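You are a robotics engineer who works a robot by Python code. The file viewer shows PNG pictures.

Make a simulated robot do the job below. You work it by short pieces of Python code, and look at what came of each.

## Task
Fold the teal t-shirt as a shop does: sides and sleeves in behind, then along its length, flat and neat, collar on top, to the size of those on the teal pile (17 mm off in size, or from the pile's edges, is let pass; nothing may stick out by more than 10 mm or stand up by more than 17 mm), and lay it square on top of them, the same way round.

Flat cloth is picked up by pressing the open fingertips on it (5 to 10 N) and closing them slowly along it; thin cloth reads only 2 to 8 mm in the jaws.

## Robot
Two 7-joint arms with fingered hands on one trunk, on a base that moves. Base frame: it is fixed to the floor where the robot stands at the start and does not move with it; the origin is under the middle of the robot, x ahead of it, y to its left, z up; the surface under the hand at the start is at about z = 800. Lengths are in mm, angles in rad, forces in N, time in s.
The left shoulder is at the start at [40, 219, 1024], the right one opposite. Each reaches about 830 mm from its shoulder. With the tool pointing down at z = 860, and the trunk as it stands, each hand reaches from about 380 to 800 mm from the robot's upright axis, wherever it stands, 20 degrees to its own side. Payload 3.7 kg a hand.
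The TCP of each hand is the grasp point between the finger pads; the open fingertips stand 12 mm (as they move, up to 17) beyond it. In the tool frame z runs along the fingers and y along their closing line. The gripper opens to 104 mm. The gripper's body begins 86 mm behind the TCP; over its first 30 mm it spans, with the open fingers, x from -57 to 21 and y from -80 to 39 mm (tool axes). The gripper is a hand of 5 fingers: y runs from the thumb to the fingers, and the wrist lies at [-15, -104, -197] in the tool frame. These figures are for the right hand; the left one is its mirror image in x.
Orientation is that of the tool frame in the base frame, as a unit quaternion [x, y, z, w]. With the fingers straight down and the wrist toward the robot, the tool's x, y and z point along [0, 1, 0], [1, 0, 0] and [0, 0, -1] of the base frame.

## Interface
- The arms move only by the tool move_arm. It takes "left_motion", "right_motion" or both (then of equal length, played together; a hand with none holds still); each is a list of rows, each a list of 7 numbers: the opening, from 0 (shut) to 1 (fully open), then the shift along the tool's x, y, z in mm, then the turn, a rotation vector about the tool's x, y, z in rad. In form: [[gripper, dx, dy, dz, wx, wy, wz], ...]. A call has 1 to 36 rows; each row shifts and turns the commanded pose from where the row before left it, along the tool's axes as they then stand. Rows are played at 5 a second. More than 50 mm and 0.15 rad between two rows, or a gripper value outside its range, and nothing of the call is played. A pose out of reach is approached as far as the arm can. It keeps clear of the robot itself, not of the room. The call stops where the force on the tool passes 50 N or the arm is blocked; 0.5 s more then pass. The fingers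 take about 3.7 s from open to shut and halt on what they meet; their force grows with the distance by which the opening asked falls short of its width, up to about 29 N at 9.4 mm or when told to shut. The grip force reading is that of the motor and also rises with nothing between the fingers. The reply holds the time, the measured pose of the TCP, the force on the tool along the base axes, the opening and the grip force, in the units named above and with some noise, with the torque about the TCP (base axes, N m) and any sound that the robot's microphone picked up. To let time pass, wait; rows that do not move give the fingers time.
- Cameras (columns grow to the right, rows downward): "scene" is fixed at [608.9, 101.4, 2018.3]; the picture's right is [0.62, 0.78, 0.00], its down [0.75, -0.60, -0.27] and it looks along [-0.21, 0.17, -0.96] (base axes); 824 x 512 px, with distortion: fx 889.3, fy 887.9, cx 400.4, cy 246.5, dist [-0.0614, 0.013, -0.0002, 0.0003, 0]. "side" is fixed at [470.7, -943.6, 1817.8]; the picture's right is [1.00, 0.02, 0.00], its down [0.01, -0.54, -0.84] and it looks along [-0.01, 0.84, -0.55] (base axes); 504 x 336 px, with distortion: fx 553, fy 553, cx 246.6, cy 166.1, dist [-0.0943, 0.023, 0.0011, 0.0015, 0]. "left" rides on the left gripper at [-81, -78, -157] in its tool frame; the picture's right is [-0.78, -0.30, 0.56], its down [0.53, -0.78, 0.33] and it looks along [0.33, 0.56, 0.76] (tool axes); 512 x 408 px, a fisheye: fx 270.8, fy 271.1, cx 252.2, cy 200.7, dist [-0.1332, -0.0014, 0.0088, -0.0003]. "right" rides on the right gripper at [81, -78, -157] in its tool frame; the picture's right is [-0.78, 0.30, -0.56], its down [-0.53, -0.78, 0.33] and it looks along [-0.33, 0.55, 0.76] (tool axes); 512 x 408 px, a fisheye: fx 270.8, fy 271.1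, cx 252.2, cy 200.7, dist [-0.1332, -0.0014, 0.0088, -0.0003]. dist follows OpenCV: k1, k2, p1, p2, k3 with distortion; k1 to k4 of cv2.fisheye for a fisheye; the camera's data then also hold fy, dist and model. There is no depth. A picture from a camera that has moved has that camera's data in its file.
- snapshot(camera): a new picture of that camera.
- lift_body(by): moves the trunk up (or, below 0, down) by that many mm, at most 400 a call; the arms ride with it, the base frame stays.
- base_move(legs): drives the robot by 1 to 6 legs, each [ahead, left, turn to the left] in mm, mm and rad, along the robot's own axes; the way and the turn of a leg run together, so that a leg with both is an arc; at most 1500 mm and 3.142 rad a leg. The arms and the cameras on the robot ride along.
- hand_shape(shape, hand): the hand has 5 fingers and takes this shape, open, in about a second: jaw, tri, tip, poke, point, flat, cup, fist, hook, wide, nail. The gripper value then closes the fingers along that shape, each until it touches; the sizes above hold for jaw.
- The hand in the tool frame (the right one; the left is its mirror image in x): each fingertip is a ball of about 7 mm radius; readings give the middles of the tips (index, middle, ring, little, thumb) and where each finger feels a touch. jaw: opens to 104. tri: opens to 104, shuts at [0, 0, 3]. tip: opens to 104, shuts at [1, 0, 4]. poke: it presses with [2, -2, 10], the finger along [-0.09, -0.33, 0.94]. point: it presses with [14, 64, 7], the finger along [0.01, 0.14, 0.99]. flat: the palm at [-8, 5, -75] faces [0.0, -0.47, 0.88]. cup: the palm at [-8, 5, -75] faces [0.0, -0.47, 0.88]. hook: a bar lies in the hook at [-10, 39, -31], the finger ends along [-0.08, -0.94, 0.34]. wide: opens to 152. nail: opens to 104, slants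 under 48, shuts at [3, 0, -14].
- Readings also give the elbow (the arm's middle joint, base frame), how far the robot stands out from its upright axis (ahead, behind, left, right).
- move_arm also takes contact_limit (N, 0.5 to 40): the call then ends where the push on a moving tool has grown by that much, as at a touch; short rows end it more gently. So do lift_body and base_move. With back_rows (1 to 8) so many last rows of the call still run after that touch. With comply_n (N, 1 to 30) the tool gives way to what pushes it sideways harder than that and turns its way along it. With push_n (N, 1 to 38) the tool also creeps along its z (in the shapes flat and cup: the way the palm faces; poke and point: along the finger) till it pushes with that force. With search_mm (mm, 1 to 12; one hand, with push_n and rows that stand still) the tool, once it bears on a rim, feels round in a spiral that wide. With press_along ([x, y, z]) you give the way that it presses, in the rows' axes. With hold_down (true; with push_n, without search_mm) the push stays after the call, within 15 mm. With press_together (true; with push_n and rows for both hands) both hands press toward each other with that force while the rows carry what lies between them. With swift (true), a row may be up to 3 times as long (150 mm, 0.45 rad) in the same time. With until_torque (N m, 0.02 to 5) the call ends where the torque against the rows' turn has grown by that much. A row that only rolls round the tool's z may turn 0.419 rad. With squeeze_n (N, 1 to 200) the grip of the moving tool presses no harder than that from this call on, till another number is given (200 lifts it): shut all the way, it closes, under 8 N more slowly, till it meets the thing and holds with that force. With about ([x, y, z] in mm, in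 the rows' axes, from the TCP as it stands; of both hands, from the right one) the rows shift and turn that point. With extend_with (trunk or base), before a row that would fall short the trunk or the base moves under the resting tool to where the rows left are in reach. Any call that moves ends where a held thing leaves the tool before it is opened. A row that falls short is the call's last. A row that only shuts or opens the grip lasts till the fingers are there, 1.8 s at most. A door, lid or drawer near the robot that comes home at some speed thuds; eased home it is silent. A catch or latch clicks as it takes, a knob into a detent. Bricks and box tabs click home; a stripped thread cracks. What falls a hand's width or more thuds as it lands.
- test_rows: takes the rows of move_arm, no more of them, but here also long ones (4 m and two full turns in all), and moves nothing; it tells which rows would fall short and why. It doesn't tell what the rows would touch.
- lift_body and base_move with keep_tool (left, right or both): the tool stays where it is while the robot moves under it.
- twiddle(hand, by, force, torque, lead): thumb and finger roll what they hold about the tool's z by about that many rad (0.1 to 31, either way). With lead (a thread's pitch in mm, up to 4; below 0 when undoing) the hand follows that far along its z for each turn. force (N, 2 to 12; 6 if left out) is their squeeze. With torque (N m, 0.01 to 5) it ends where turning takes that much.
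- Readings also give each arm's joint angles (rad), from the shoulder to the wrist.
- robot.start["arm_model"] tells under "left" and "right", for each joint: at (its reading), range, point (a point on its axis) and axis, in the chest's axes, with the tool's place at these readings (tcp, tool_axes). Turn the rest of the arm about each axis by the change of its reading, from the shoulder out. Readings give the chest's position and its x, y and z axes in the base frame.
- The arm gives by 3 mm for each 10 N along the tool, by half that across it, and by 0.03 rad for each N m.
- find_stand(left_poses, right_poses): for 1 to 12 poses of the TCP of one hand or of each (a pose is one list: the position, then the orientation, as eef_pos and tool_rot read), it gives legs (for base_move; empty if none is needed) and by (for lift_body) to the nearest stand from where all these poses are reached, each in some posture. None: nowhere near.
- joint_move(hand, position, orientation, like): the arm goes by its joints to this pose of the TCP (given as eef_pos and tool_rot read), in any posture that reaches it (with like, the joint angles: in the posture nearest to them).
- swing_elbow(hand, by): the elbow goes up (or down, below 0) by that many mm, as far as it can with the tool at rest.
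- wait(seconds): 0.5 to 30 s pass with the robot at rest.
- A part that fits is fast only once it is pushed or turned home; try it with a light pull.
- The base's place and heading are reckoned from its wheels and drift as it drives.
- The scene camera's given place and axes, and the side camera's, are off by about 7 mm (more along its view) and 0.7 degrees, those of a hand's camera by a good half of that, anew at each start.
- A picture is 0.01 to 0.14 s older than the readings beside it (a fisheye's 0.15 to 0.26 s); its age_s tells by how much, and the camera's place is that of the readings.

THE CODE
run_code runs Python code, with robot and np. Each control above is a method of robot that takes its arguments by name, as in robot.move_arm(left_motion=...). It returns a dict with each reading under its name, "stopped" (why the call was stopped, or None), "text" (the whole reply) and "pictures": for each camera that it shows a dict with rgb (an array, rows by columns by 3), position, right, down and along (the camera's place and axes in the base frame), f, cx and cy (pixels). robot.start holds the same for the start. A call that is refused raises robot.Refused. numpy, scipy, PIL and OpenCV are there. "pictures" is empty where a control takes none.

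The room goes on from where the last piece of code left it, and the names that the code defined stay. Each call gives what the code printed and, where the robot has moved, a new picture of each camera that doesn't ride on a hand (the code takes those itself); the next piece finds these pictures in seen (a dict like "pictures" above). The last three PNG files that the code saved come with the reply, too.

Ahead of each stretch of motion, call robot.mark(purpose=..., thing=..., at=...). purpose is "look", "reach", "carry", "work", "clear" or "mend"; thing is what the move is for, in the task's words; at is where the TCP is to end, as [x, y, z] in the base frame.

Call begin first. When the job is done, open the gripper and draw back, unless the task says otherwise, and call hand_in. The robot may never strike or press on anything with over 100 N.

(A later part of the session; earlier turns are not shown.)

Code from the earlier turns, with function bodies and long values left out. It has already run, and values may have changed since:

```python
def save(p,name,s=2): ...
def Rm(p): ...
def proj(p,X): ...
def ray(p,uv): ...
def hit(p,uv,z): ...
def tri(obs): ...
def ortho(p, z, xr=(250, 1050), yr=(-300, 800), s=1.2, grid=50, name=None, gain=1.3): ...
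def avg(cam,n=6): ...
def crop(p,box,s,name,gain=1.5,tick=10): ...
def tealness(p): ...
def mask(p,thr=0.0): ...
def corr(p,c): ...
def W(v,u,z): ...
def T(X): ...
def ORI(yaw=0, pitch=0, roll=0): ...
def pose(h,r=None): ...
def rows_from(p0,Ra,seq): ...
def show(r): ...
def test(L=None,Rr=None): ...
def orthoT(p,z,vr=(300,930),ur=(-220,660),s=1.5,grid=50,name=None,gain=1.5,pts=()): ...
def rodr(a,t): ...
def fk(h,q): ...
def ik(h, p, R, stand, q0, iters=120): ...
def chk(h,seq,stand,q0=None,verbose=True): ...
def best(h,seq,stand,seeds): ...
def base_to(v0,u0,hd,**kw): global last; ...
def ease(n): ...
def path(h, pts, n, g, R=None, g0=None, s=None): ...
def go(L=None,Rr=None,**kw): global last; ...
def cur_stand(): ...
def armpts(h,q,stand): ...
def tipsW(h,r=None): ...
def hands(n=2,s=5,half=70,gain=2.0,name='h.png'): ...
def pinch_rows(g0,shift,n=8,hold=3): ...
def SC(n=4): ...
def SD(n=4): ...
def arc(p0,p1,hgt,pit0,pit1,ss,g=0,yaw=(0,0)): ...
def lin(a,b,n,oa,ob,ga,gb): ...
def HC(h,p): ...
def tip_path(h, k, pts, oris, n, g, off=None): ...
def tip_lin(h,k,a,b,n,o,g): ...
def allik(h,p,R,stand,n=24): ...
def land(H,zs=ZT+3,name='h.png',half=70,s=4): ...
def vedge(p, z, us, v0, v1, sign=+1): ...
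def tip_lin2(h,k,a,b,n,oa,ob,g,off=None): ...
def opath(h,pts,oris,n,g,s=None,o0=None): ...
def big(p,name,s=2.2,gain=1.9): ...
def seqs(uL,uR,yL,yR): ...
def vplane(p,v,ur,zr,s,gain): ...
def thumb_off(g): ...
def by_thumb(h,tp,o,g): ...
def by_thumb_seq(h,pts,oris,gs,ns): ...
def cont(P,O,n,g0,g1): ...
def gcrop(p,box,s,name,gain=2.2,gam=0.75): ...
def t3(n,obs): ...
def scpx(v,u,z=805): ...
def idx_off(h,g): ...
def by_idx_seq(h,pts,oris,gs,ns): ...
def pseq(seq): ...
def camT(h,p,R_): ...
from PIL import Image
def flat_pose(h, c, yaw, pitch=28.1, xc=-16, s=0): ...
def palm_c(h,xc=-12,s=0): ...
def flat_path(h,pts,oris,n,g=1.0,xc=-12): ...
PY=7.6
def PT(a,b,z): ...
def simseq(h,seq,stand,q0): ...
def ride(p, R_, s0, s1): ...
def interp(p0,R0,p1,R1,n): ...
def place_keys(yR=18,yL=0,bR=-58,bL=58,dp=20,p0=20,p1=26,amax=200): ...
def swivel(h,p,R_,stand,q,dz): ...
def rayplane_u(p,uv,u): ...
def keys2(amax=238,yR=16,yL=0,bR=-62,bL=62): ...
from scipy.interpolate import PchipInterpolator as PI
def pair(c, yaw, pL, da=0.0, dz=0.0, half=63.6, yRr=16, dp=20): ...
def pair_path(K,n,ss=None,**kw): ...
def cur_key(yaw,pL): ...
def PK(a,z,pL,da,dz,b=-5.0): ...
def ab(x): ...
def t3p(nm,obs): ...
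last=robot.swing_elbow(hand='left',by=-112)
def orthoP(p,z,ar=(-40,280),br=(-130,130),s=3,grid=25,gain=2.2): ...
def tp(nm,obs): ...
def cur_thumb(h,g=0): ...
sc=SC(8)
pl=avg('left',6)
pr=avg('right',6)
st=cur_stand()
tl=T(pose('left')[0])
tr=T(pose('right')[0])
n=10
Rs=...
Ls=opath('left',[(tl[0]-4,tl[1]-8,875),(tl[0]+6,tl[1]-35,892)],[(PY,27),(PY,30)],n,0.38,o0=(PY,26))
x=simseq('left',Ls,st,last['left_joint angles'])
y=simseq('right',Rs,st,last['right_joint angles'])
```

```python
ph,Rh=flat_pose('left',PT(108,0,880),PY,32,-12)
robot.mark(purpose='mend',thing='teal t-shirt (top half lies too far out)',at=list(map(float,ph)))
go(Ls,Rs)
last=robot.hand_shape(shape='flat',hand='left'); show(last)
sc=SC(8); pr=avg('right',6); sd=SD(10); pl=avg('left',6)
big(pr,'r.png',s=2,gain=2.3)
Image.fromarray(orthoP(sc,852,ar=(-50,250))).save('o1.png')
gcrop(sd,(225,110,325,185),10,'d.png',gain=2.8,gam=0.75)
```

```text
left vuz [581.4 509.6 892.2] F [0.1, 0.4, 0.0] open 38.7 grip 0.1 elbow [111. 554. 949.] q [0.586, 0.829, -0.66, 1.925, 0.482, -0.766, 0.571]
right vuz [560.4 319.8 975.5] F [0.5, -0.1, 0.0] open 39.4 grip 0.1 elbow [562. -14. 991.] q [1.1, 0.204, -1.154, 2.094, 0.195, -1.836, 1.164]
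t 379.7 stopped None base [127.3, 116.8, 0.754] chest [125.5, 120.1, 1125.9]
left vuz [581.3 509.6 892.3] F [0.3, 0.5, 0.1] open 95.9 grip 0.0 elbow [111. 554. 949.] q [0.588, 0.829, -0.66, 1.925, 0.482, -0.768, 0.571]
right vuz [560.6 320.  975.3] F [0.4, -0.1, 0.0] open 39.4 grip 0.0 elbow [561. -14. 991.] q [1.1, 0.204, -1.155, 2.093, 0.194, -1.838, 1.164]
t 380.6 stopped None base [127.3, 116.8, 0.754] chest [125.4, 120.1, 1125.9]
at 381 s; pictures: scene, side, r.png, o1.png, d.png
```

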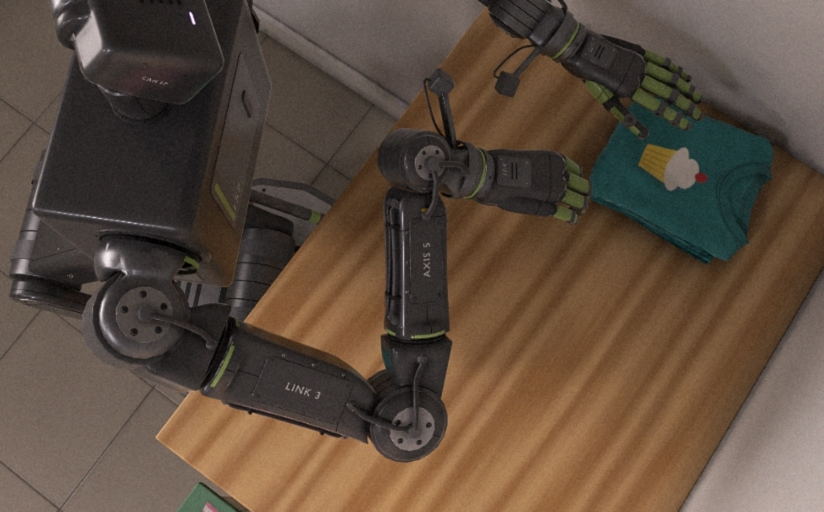

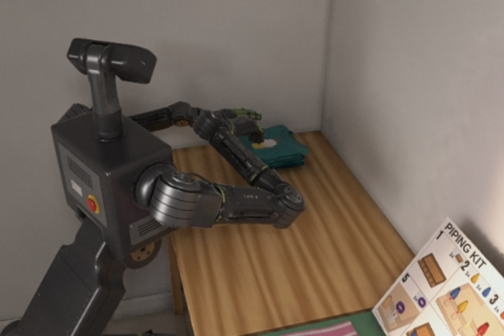

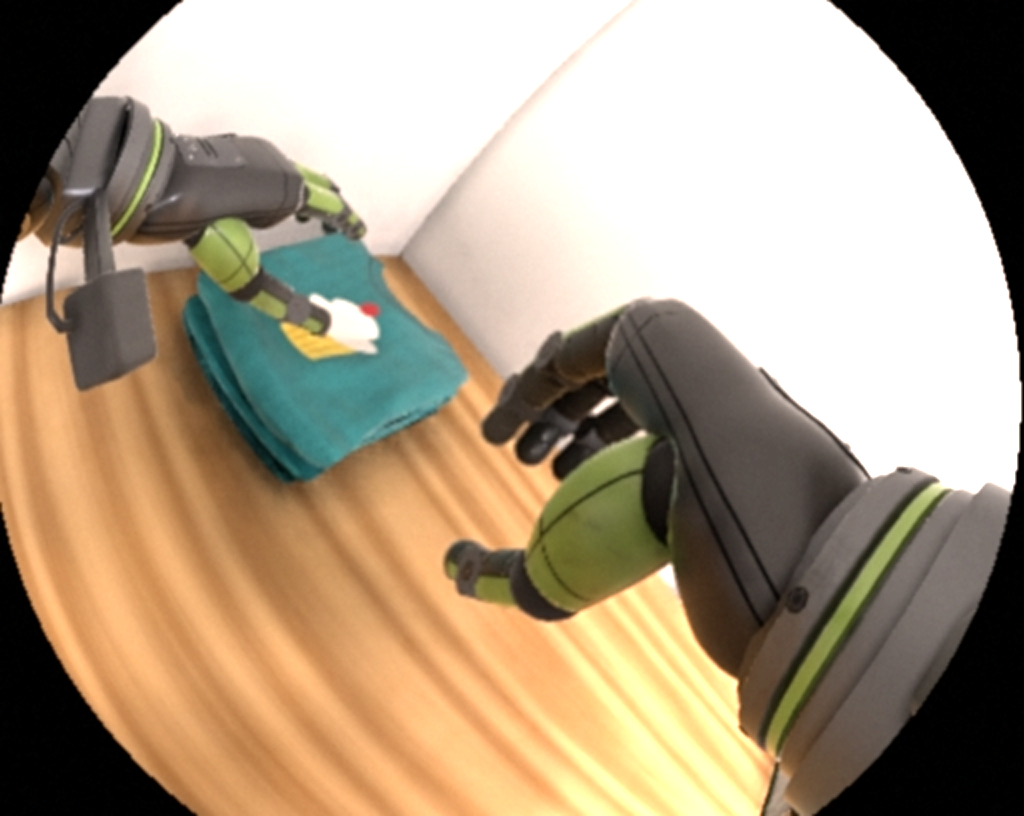

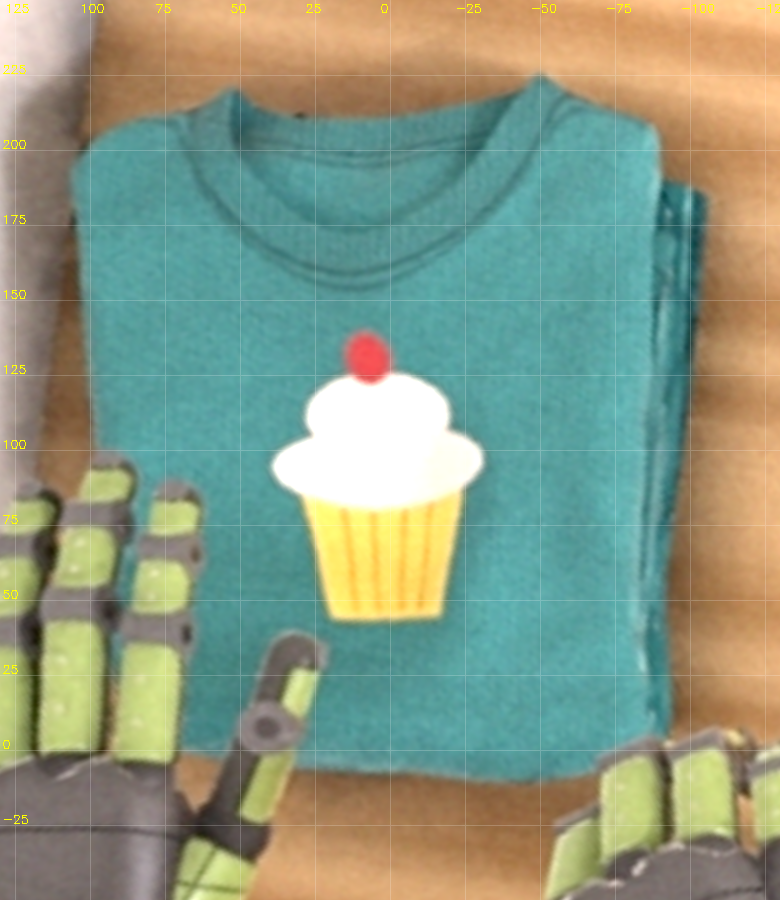

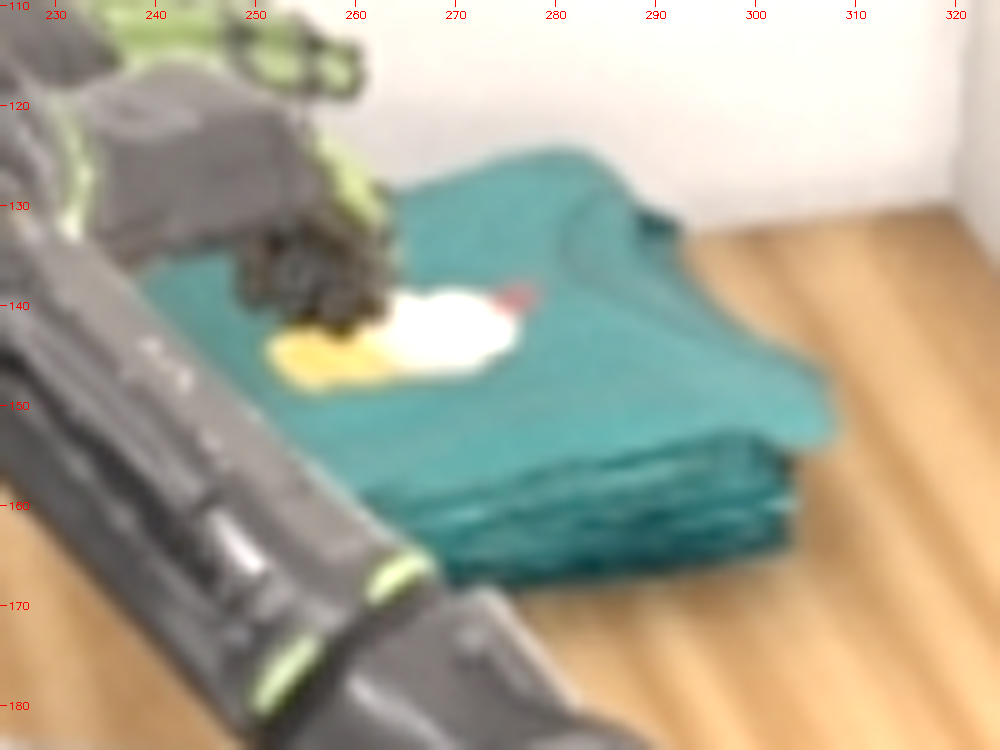

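```python
print(ab(palm_c('left')))
Ls=flat_path('left',[PT(70,14,912),PT(108,4,880),PT(112,3,864)],[(PY,30),(PY,31.5),(PY,32),(PY,32)],12)
x=simseq('left',Ls,cur_stand(),last['left_joint angles']); print([np.round(o[3]) for o in x[::4]+[x[-1]]])
print([round(np.linalg.norm(camT('left',*a[:2])-T(pose('right')[0]))) for a in Ls])
F0=np.array(last['left_wrist_force'])
go(Ls+[Ls[-1]]*2,None)
print(ab(palm_c('left')),[ab(T(x)) for x in tipsW('left')],last.get('left_mean force'))
pr=avg('right',6); gcrop(pr,(60,90,260,260),5,'r.png',gain=2.4,gam=0.8)
```

```text
[6.000e-01 3.570e+01 9.608e+02]
[array([113., 554., 949.]), array([153., 531., 928.]), array([205., 498., 914.]), array([212., 489., 909.])]
[143, 136, 127, 116, 106, 99, 95, 95, 99, 105, 111, 114]
left vuz [699.6 492.2 796.7] F [0.6, 0.0, 0.2] open 0.0 grip 0.3 elbow [211. 487. 907.] q [0.681, 0.433, -0.763, 1.333, 0.3, -0.459, 0.464]
right vuz [560.7 319.9 975.3] F [0.3, 0.0, 0.0] open 39.4 grip 0.0 elbow [561. -13. 991.] q [1.1, 0.202, -1.155, 2.093, 0.194, -1.838, 1.166]
t 383.8 stopped None base [127.3, 116.8, 0.754] chest [125.9, 120.0, 1125.9]
[112.3   2.6 865. ] [array([184.4, -20.6, 864.4]), array([1.964e+02, 1.000e-01, 8.698e+02]), array([187.8,  23.3, 870.5]), array([161.1,  45.5, 868.6]), array([139.8, -50.1, 866.7])] [0.35, 0.12, 0.27]
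at 384 s; pictures: scene, side, r.png
```

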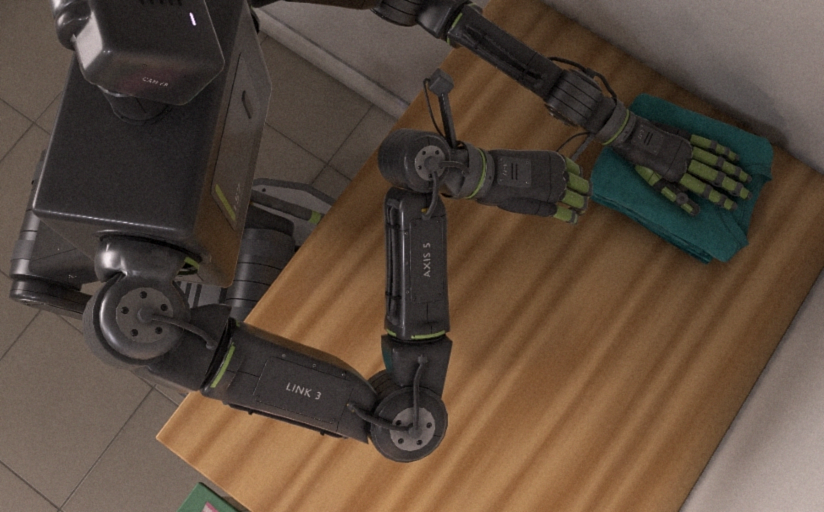

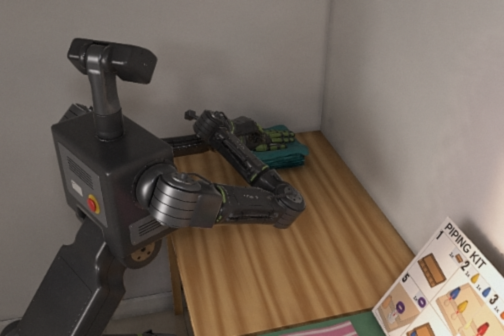

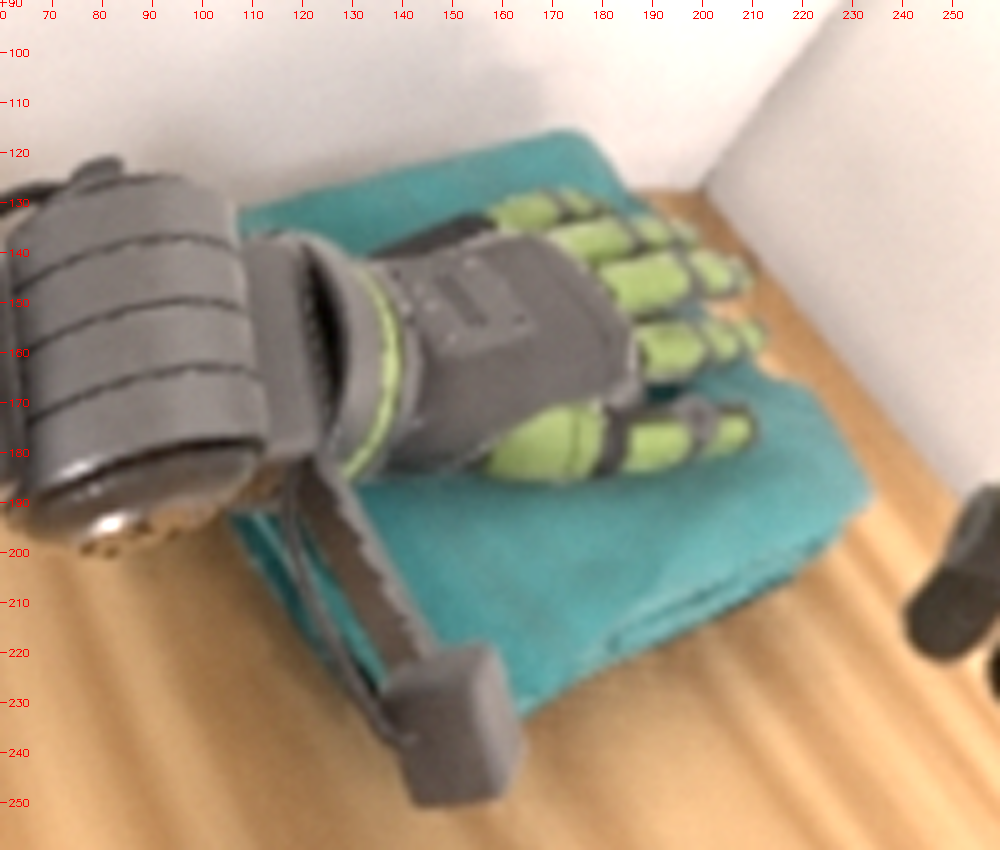

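```python
print([l for l in last['text'].split('\n') if l.startswith('left')])
Ls=[flat_pose('left',PT(112,3,z),PY,32,-12)+(1.0,) for z in (861,858,856,856,856)]
go(Ls,None)
print(ab(palm_c('left')),[ab(T(x)) for x in tipsW('left')],last.get('left_mean force'),last['left_ft_torque'])
sc=SC(8); Image.fromarray(orthoP(sc,852,ar=(-50,250))).save('o1.png')
```

```text
['left_eef_pos: [532.4, 669.5, 796.7]', 'left_tool_rot: [0.524, 0.805, 0.234, 0.152]', 'left_wrist_force: [0.6, 0.0, 0.2]', 'left_mean force: [0.35, 0.12, 0.27]', 'left_ft_torque: [-0.02, 0.02, 0.03]', 'left_opening: 0.0', 'left_grip_force: 0.3', 'left_shape: flat', 'left_fingertips: [[-11.0, 92.9, -21.2], [9.7, 105.9, -19.4], [32.9, 98.9, -24.6], [55.0, 75.4, -37.3], [-40.6, 56.5, -47.1]]', 'left_joint angles: [0.681, 0.433, -0.763, 1.333, 0.3, -0.459, 0.464]', 'left_elbow: [65.0, 527.1, 907.1]', "left joints allow a turn about the tool's z of: [0.349, -1.222]"]
left vuz [698.9 491.2 790.2] F [0.1, -0.8, 4.8] open 0.0 grip 0.1 elbow [212. 486. 907.] q [0.681, 0.431, -0.77, 1.316, 0.312, -0.45, 0.461]
right vuz [560.6 319.5 975.4] F [0.4, 0.0, -0.1] open 39.4 grip 0.1 elbow [561. -14. 991.] q [1.1, 0.202, -1.155, 2.091, 0.194, -1.836, 1.164]
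t 385.2 stopped None base [127.3, 116.7, 0.754] chest [125.7, 119.2, 1125.9]
[112.2   2.1 858.5] [array([185.5, -20.8, 861. ]), array([ 1.964e+02, -5.000e-01,  8.624e+02]), array([187.8,  22.8, 863. ]), array([161.2,  45. , 861.3]), array([139.4, -49.9, 860.9])] [0.19, -0.96, 4.88] [-0.13, 0.15, -0.03]
at 385 s; pictures: scene, side, o1.png
```

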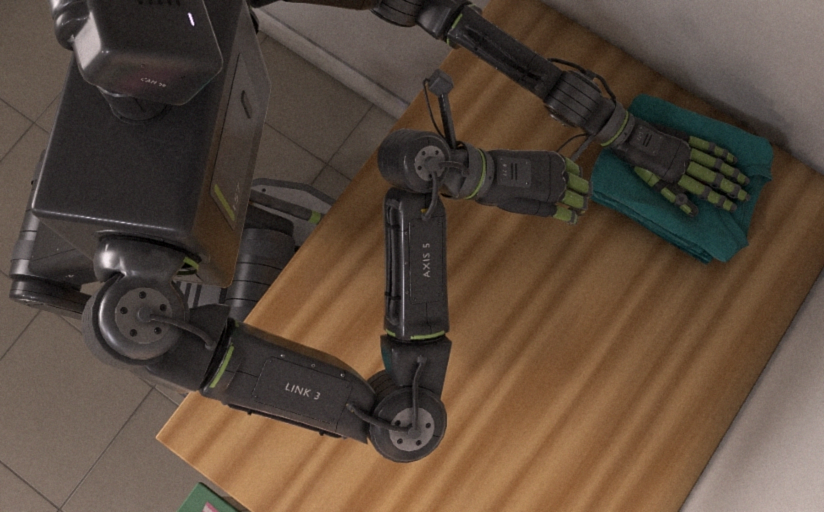

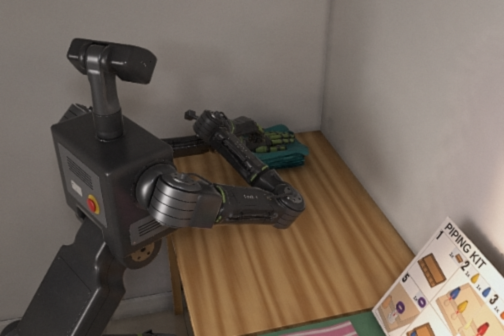

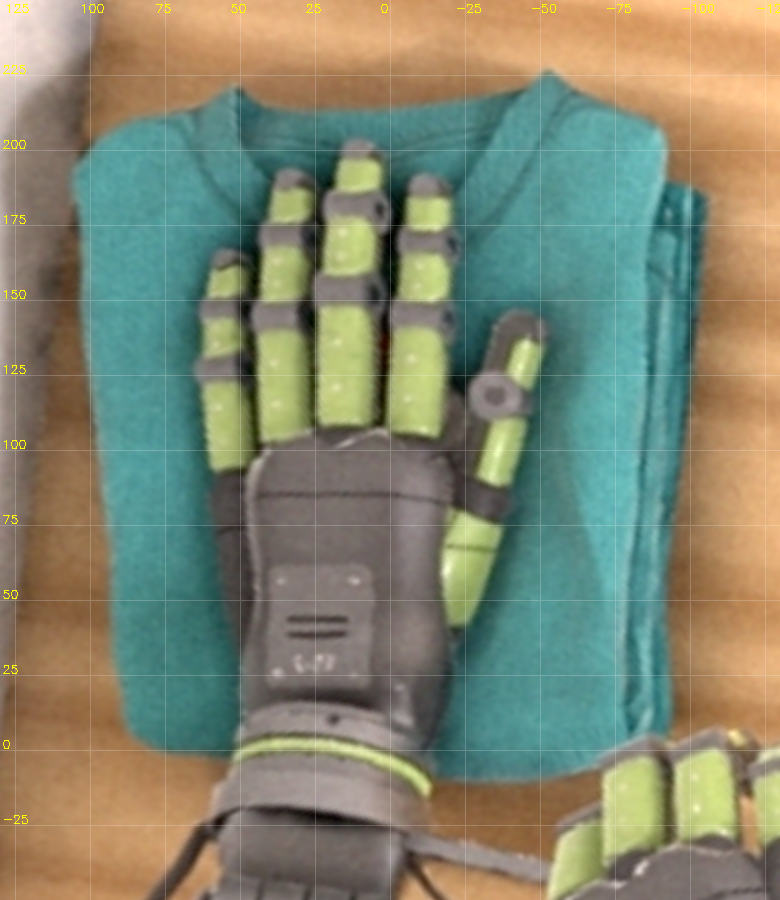

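```python
robot.mark(purpose='mend',thing='teal t-shirt (slide the top half back)',at=list(map(float,flat_pose('left',PT(88,2,859.5),PY,32,-12)[0])))
Ls=[flat_pose('left',PT(a,3,z),PY,32,-12)+(1.0,) for a,z in [(112,859.5),(111,859.5),(108,859.5),(105,859.5),(102,859.5),(101,859.5),(101,859.5),(101,859.5)]]
go(Ls,None)
print(ab(palm_c('left')),last.get('left_mean force'),last['left_ft_torque'])
sc0=sc
sc=SC(8); Image.fromarray(orthoP(sc,852,ar=(-50,250))).save('o1.png')
pl=avg('left',6); big(pl,'l.png',s=2,gain=2.3)
```

```text
left vuz [688.5 491.8 790.4] F [2.7, 1.2, 3.7] open 0.0 grip 0.0 elbow [202. 487. 902.] q [0.646, 0.447, -0.745, 1.372, 0.281, -0.482, 0.475]
right vuz [560.7 319.7 975.3] F [0.3, 0.0, 0.0] open 39.4 grip 0.0 elbow [561. -13. 991.] q [1.1, 0.202, -1.155, 2.093, 0.194, -1.838, 1.166]
t 387.3 stopped None base [127.3, 116.8, 0.754] chest [126.1, 120.1, 1125.9]
[102.1   3.5 858.8] [2.89, 1.49, 3.7] [-0.21, 0.26, 0.05]
at 387 s; pictures: scene, side, o1.png, l.png
```

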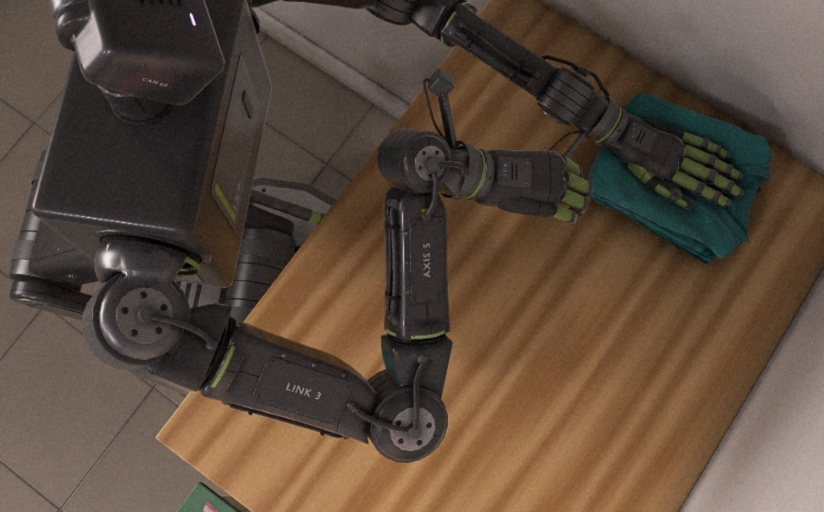

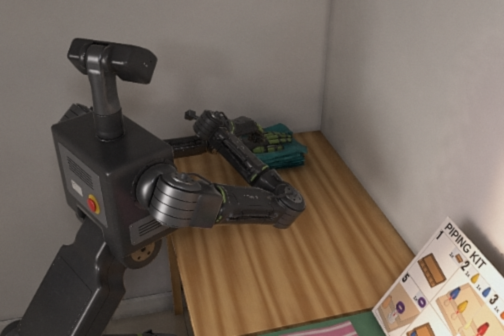

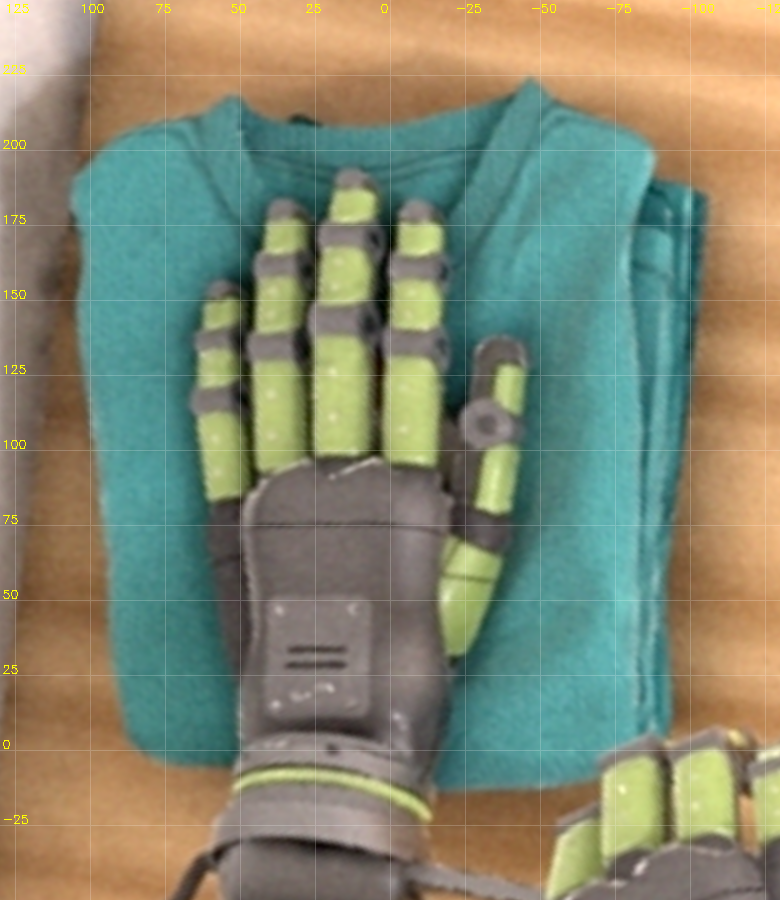

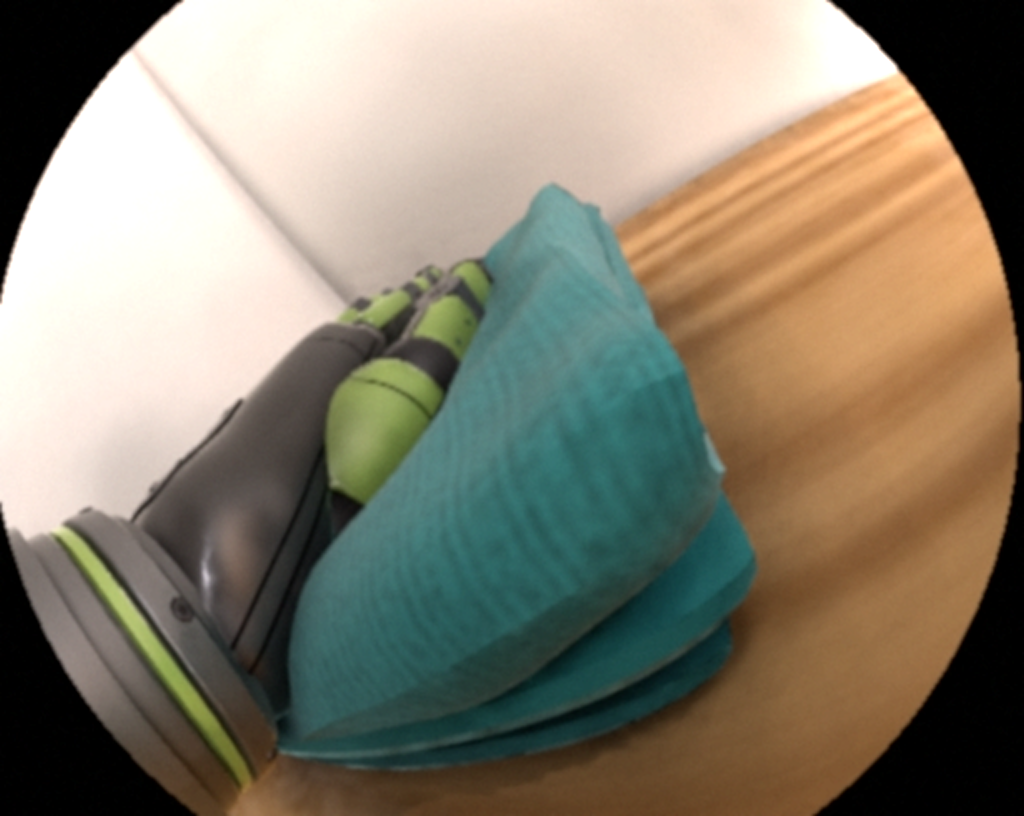

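```python
robot.mark(purpose='mend',thing='teal t-shirt (undo the stroke)',at=list(map(float,W(*PT(0,55,880)))))
Ls=[flat_pose('left',PT(a,b,z),PY,32,-12)+(1.0,) for a,b,z in [(104,2.5,859.5),(108,2,859.5),(112,2,859.5),(113,2,861),(113,2,870),(108,4,884)]]
rest=[]
P=[PT(108,4,884),PT(70,25,922),PT(10,55,950),PT(-8,66,952)]
f=PI([0,0.35,0.8,1],np.array(P),axis=0)
for s in np.sin(np.arange(1,9)/8*np.pi/2): rest.append(flat_pose('left',f(s),PY,32-7*s,-12)+(1.0,))
x=simseq('left',Ls+rest,cur_stand(),last['left_joint angles']); print([np.round(o[3]) for o in x[::4]+[x[-1]]],ab(T(rest[-1][0])))
print([round(np.linalg.norm(camT('left',*a[:2])-T(pose('right')[0]))) for a in rest])
go(Ls+rest,None)
sc=SC(8); Image.fromarray(orthoP(sc,852,ar=(-50,250))).save('o1.png')
pr=avg('right',6); gcrop(pr,(60,90,260,260),5,'r.png',gain=2.4,gam=0.8)
pl=avg('left',6); big(pl,'l.png',s=2,gain=2.3)
```

```text
[array([204., 487., 904.]), array([213., 489., 910.]), array([148., 545., 945.]), array([ 99., 568., 972.]), array([ 98., 569., 973.])] [-11.7  54.  883.6]
[95, 104, 122, 142, 156, 166, 171, 172]
left vuz [562.3 538.6 880.4] F [0.7, 0.4, 0.1] open 0.0 grip 0.1 elbow [ 94. 568. 971.] q [0.611, 0.923, -0.688, 1.887, 0.623, -0.733, 0.511]
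right vuz [560.6 320.  975.2] F [0.2, 0.1, 0.1] open 39.4 grip 0.0 elbow [562. -14. 991.] q [1.098, 0.204, -1.157, 2.093, 0.192, -1.836, 1.166]
t 390.5 stopped None base [127.3, 116.7, 0.754] chest [125.1, 120.4, 1126.4]
at 390 s; pictures: scene, side, o1.png, r.png, l.png
```

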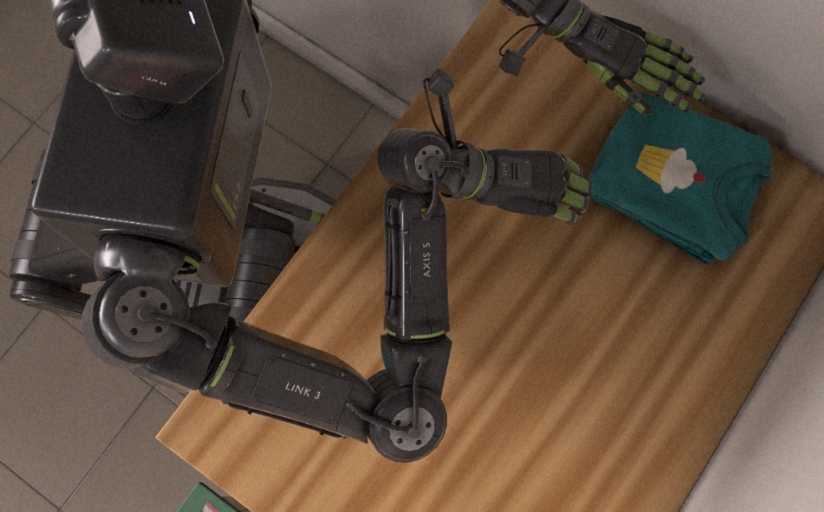

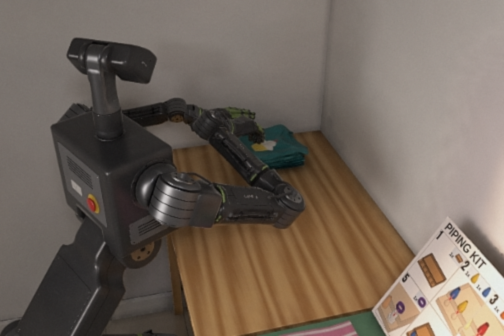

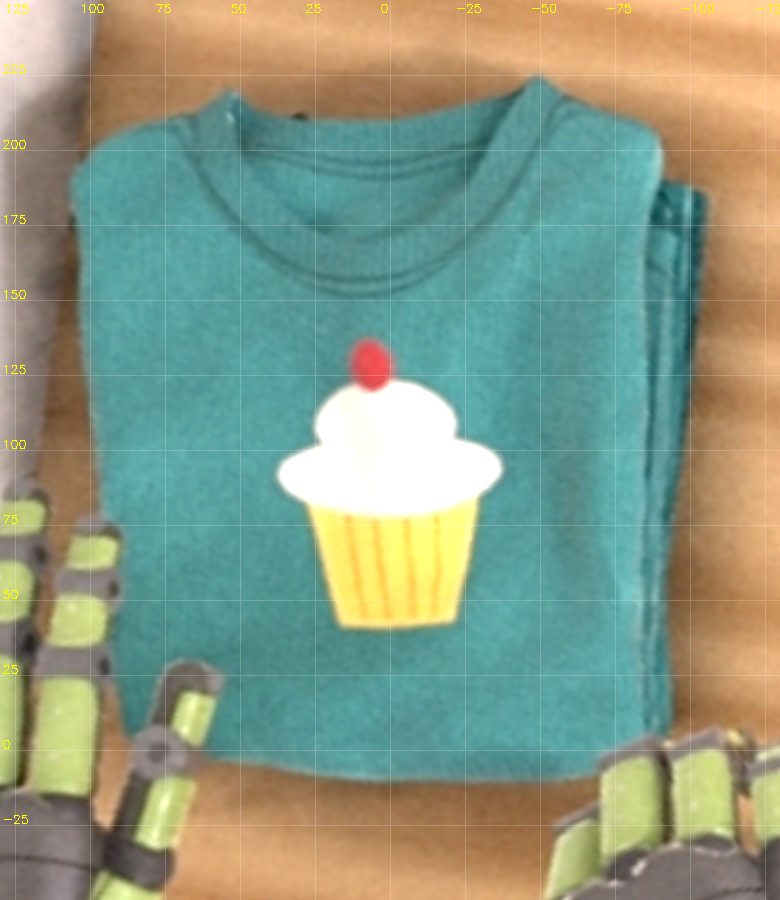

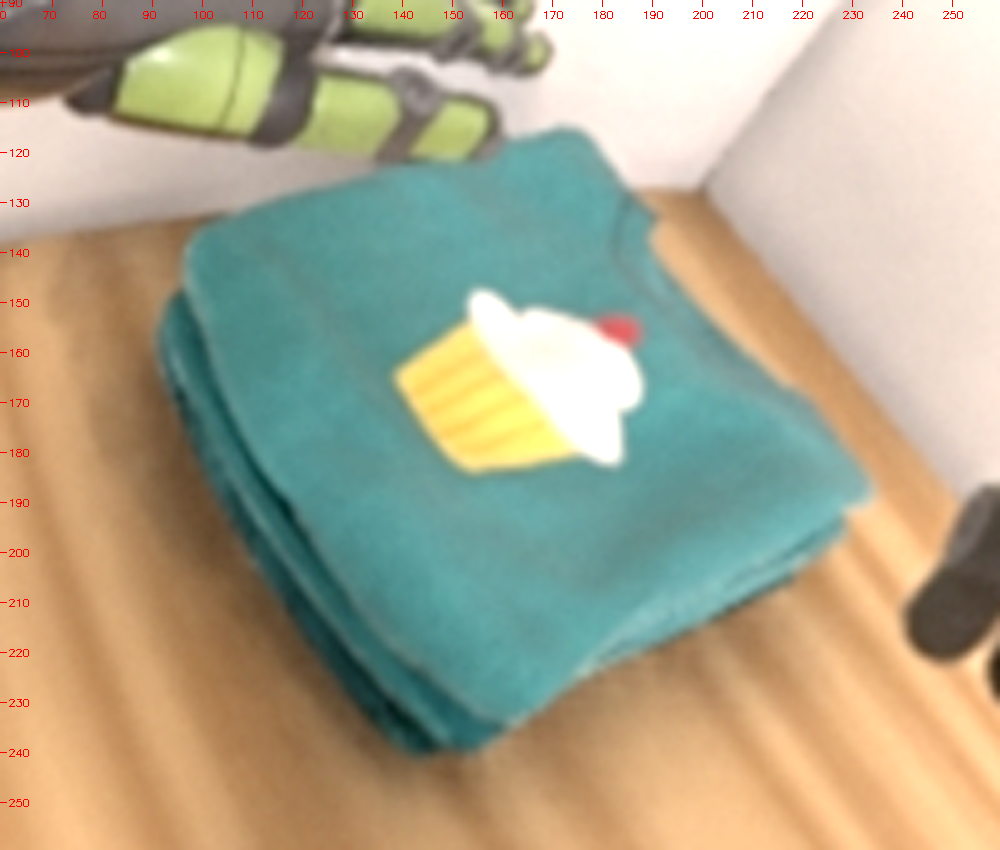

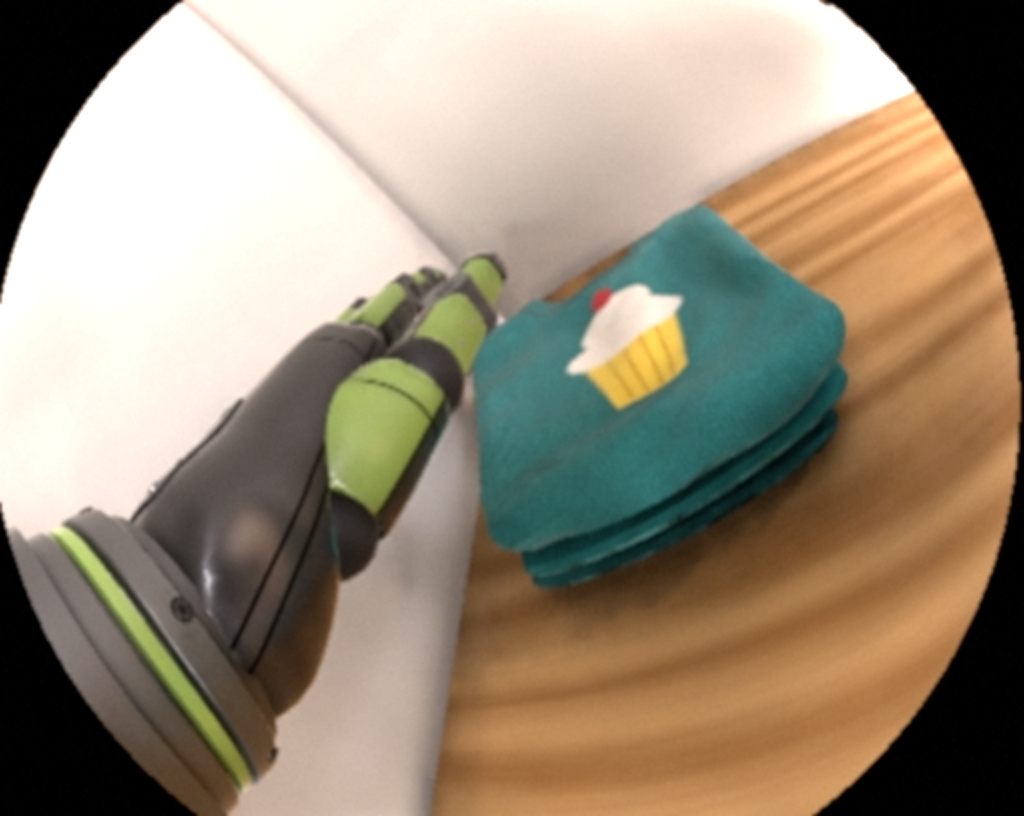

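```python
robot.mark(purpose='mend',thing='teal t-shirt (re-grip the fold, left corner)',at=list(map(float,W(*PT(8,59,855)))))
last=robot.hand_shape(shape='jaw',hand='left'); show(last)
def span_pose(h,th,ix,yaw):
    # pose and grip so that thumb centre is at th and index at ix (a,z); b from TCP b
    (at,zt),(ai,zi),b=th,ix[:2],ix[2]
    d=np.hypot(ai-at,zi-zt); g=max(0,(np.sqrt(d*d-1.3**2)-15)/104)
    pit=np.degrees(np.arctan2(zi-zt,ai-at)+np.arctan2(1.3,d))
    R_=ORI(PY+yaw,pit)
    mid=(thumb_off(g)+idx_off(h,g)*np.array([0,1,1]))/2
    p=W(*PT((at+ai)/2,b,(zt+zi)/2))-R_.apply(mid)
    return p,R_,g,pit
p,R_,g,pit=span_pose('left',(-16,848),(27,863,59),0); print(ab(T(p)),g,pit)
tt=T(p); n=15
Ls=opath('left',[(tt[0]-3,tt[1]-1,872),tuple(tt)],[(PY,23),(PY,pit)],n,g,o0=(PY,25))
gs=np.maximum(g,0.93-0.056*np.arange(1,n+1))
Ls=[(a,b,float(x)) for (a,b,_),x in zip(Ls,gs)]
for a in Ls[::2]: print(ab(T(a[0]+a[1].apply(thumb_off(a[2])))),ab(T(a[0]+a[1].apply(idx_off('left',a[2])))),round(a[2],2))
x=simseq('left',Ls,cur_stand(),last['left_joint angles']); print(np.round(x[-1][3]))
```

```text
left vuz [562.4 538.6 880.3] F [0.6, 0.4, 0.1] open 97.9 grip 0.0 elbow [ 94. 568. 971.] q [0.611, 0.923, -0.688, 1.887, 0.623, -0.733, 0.51]
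right vuz [560.6 320.  975.3] F [0.2, 0.0, 0.1] open 39.4 grip 0.0 elbow [561. -14. 991.] q [1.098, 0.204, -1.157, 2.093, 0.192, -1.836, 1.166]
t 391.4 stopped None base [127.3, 116.8, 0.754] chest [125.1, 120.4, 1126.4]
[  4.8  59.  858.6] 0.29348684359727506 20.86577000406859
[-59.4  54.8 855.4] [ 37.1  48.8 898.9] 0.87
[-51.1  55.7 857.2] [ 35.1  49.7 895.4] 0.76
[-41.2  56.9 857.9] [ 34.7  50.9 890.5] 0.65
[-31.7  58.1 857.4] [ 33.9  52.1 884.4] 0.54
[-24.1  58.6 855.9] [ 31.1  52.6 877.5] 0.43
[-17.4  58.9 853.3] [ 27.3  52.9 869.8] 0.31
[-16.   59.  849.7] [ 26.9  53.  864.8] 0.29
[-16.  59. 848.] [ 27.  53. 863.] 0.29
[121. 566. 970.]
at 391 s; pictures: scene, side
```

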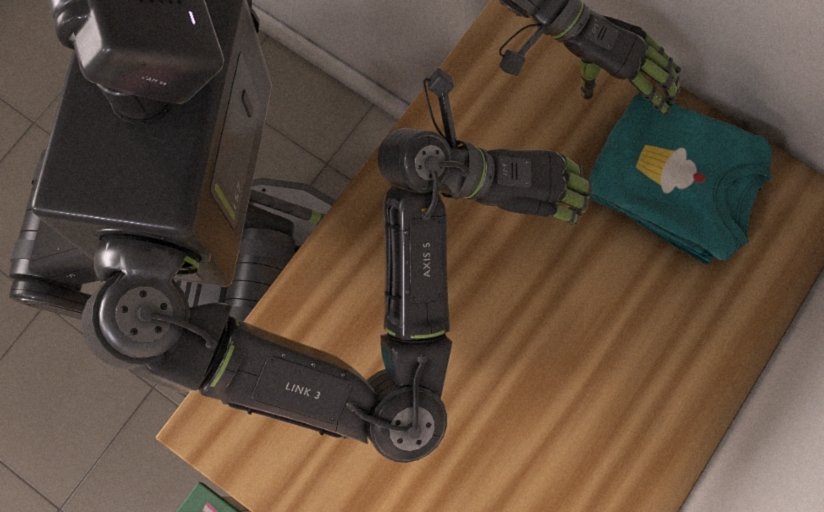

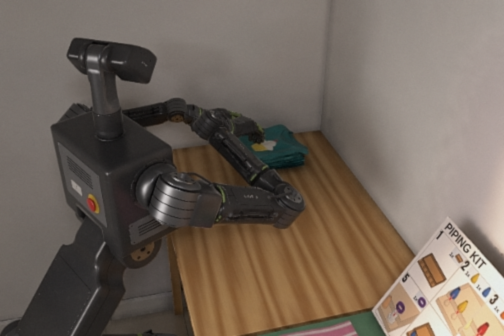

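```python
go(Ls,None)
print([ab(T(x)) for x in tipsW('left')])
sc=SC(8); Image.fromarray(orthoP(sc,852,ar=(-50,130),br=(-100,130),s=4.5)).save('o1.png')
pr=avg('right',8); gcrop(pr,(70,90,190,210),8,'r.png',gain=2.4,gam=0.8)
pl=avg('left',8); gcrop(pl,(190,170,350,330),6,'l.png',gain=3,gam=0.8)
```

```text
left vuz [578.5 545.2 858.7] F [0.4, 0.4, -0.5] open 30.6 grip 0.1 elbow [119. 565. 969.] q [0.691, 0.86, -0.75, 1.765, 0.696, -0.777, 0.421]
right vuz [560.6 320.  975.3] F [0.3, 0.0, 0.0] open 39.4 grip 0.0 elbow [561. -14. 991.] q [1.098, 0.204, -1.157, 2.093, 0.192, -1.836, 1.166]
t 394.8 stopped None base [127.3, 116.8, 0.754] chest [125.3, 120.4, 1126.4]
[array([ 25.3,  53.2, 862.6]), array([ 25.2,  70.6, 863.3]), array([ 24.8,  85.7, 866. ]), array([ 25.7, 102. , 879.7]), array([-15.1,  59.1, 847.6])]
at 395 s; pictures: scene, side, o1.png, r.png, l.png
```

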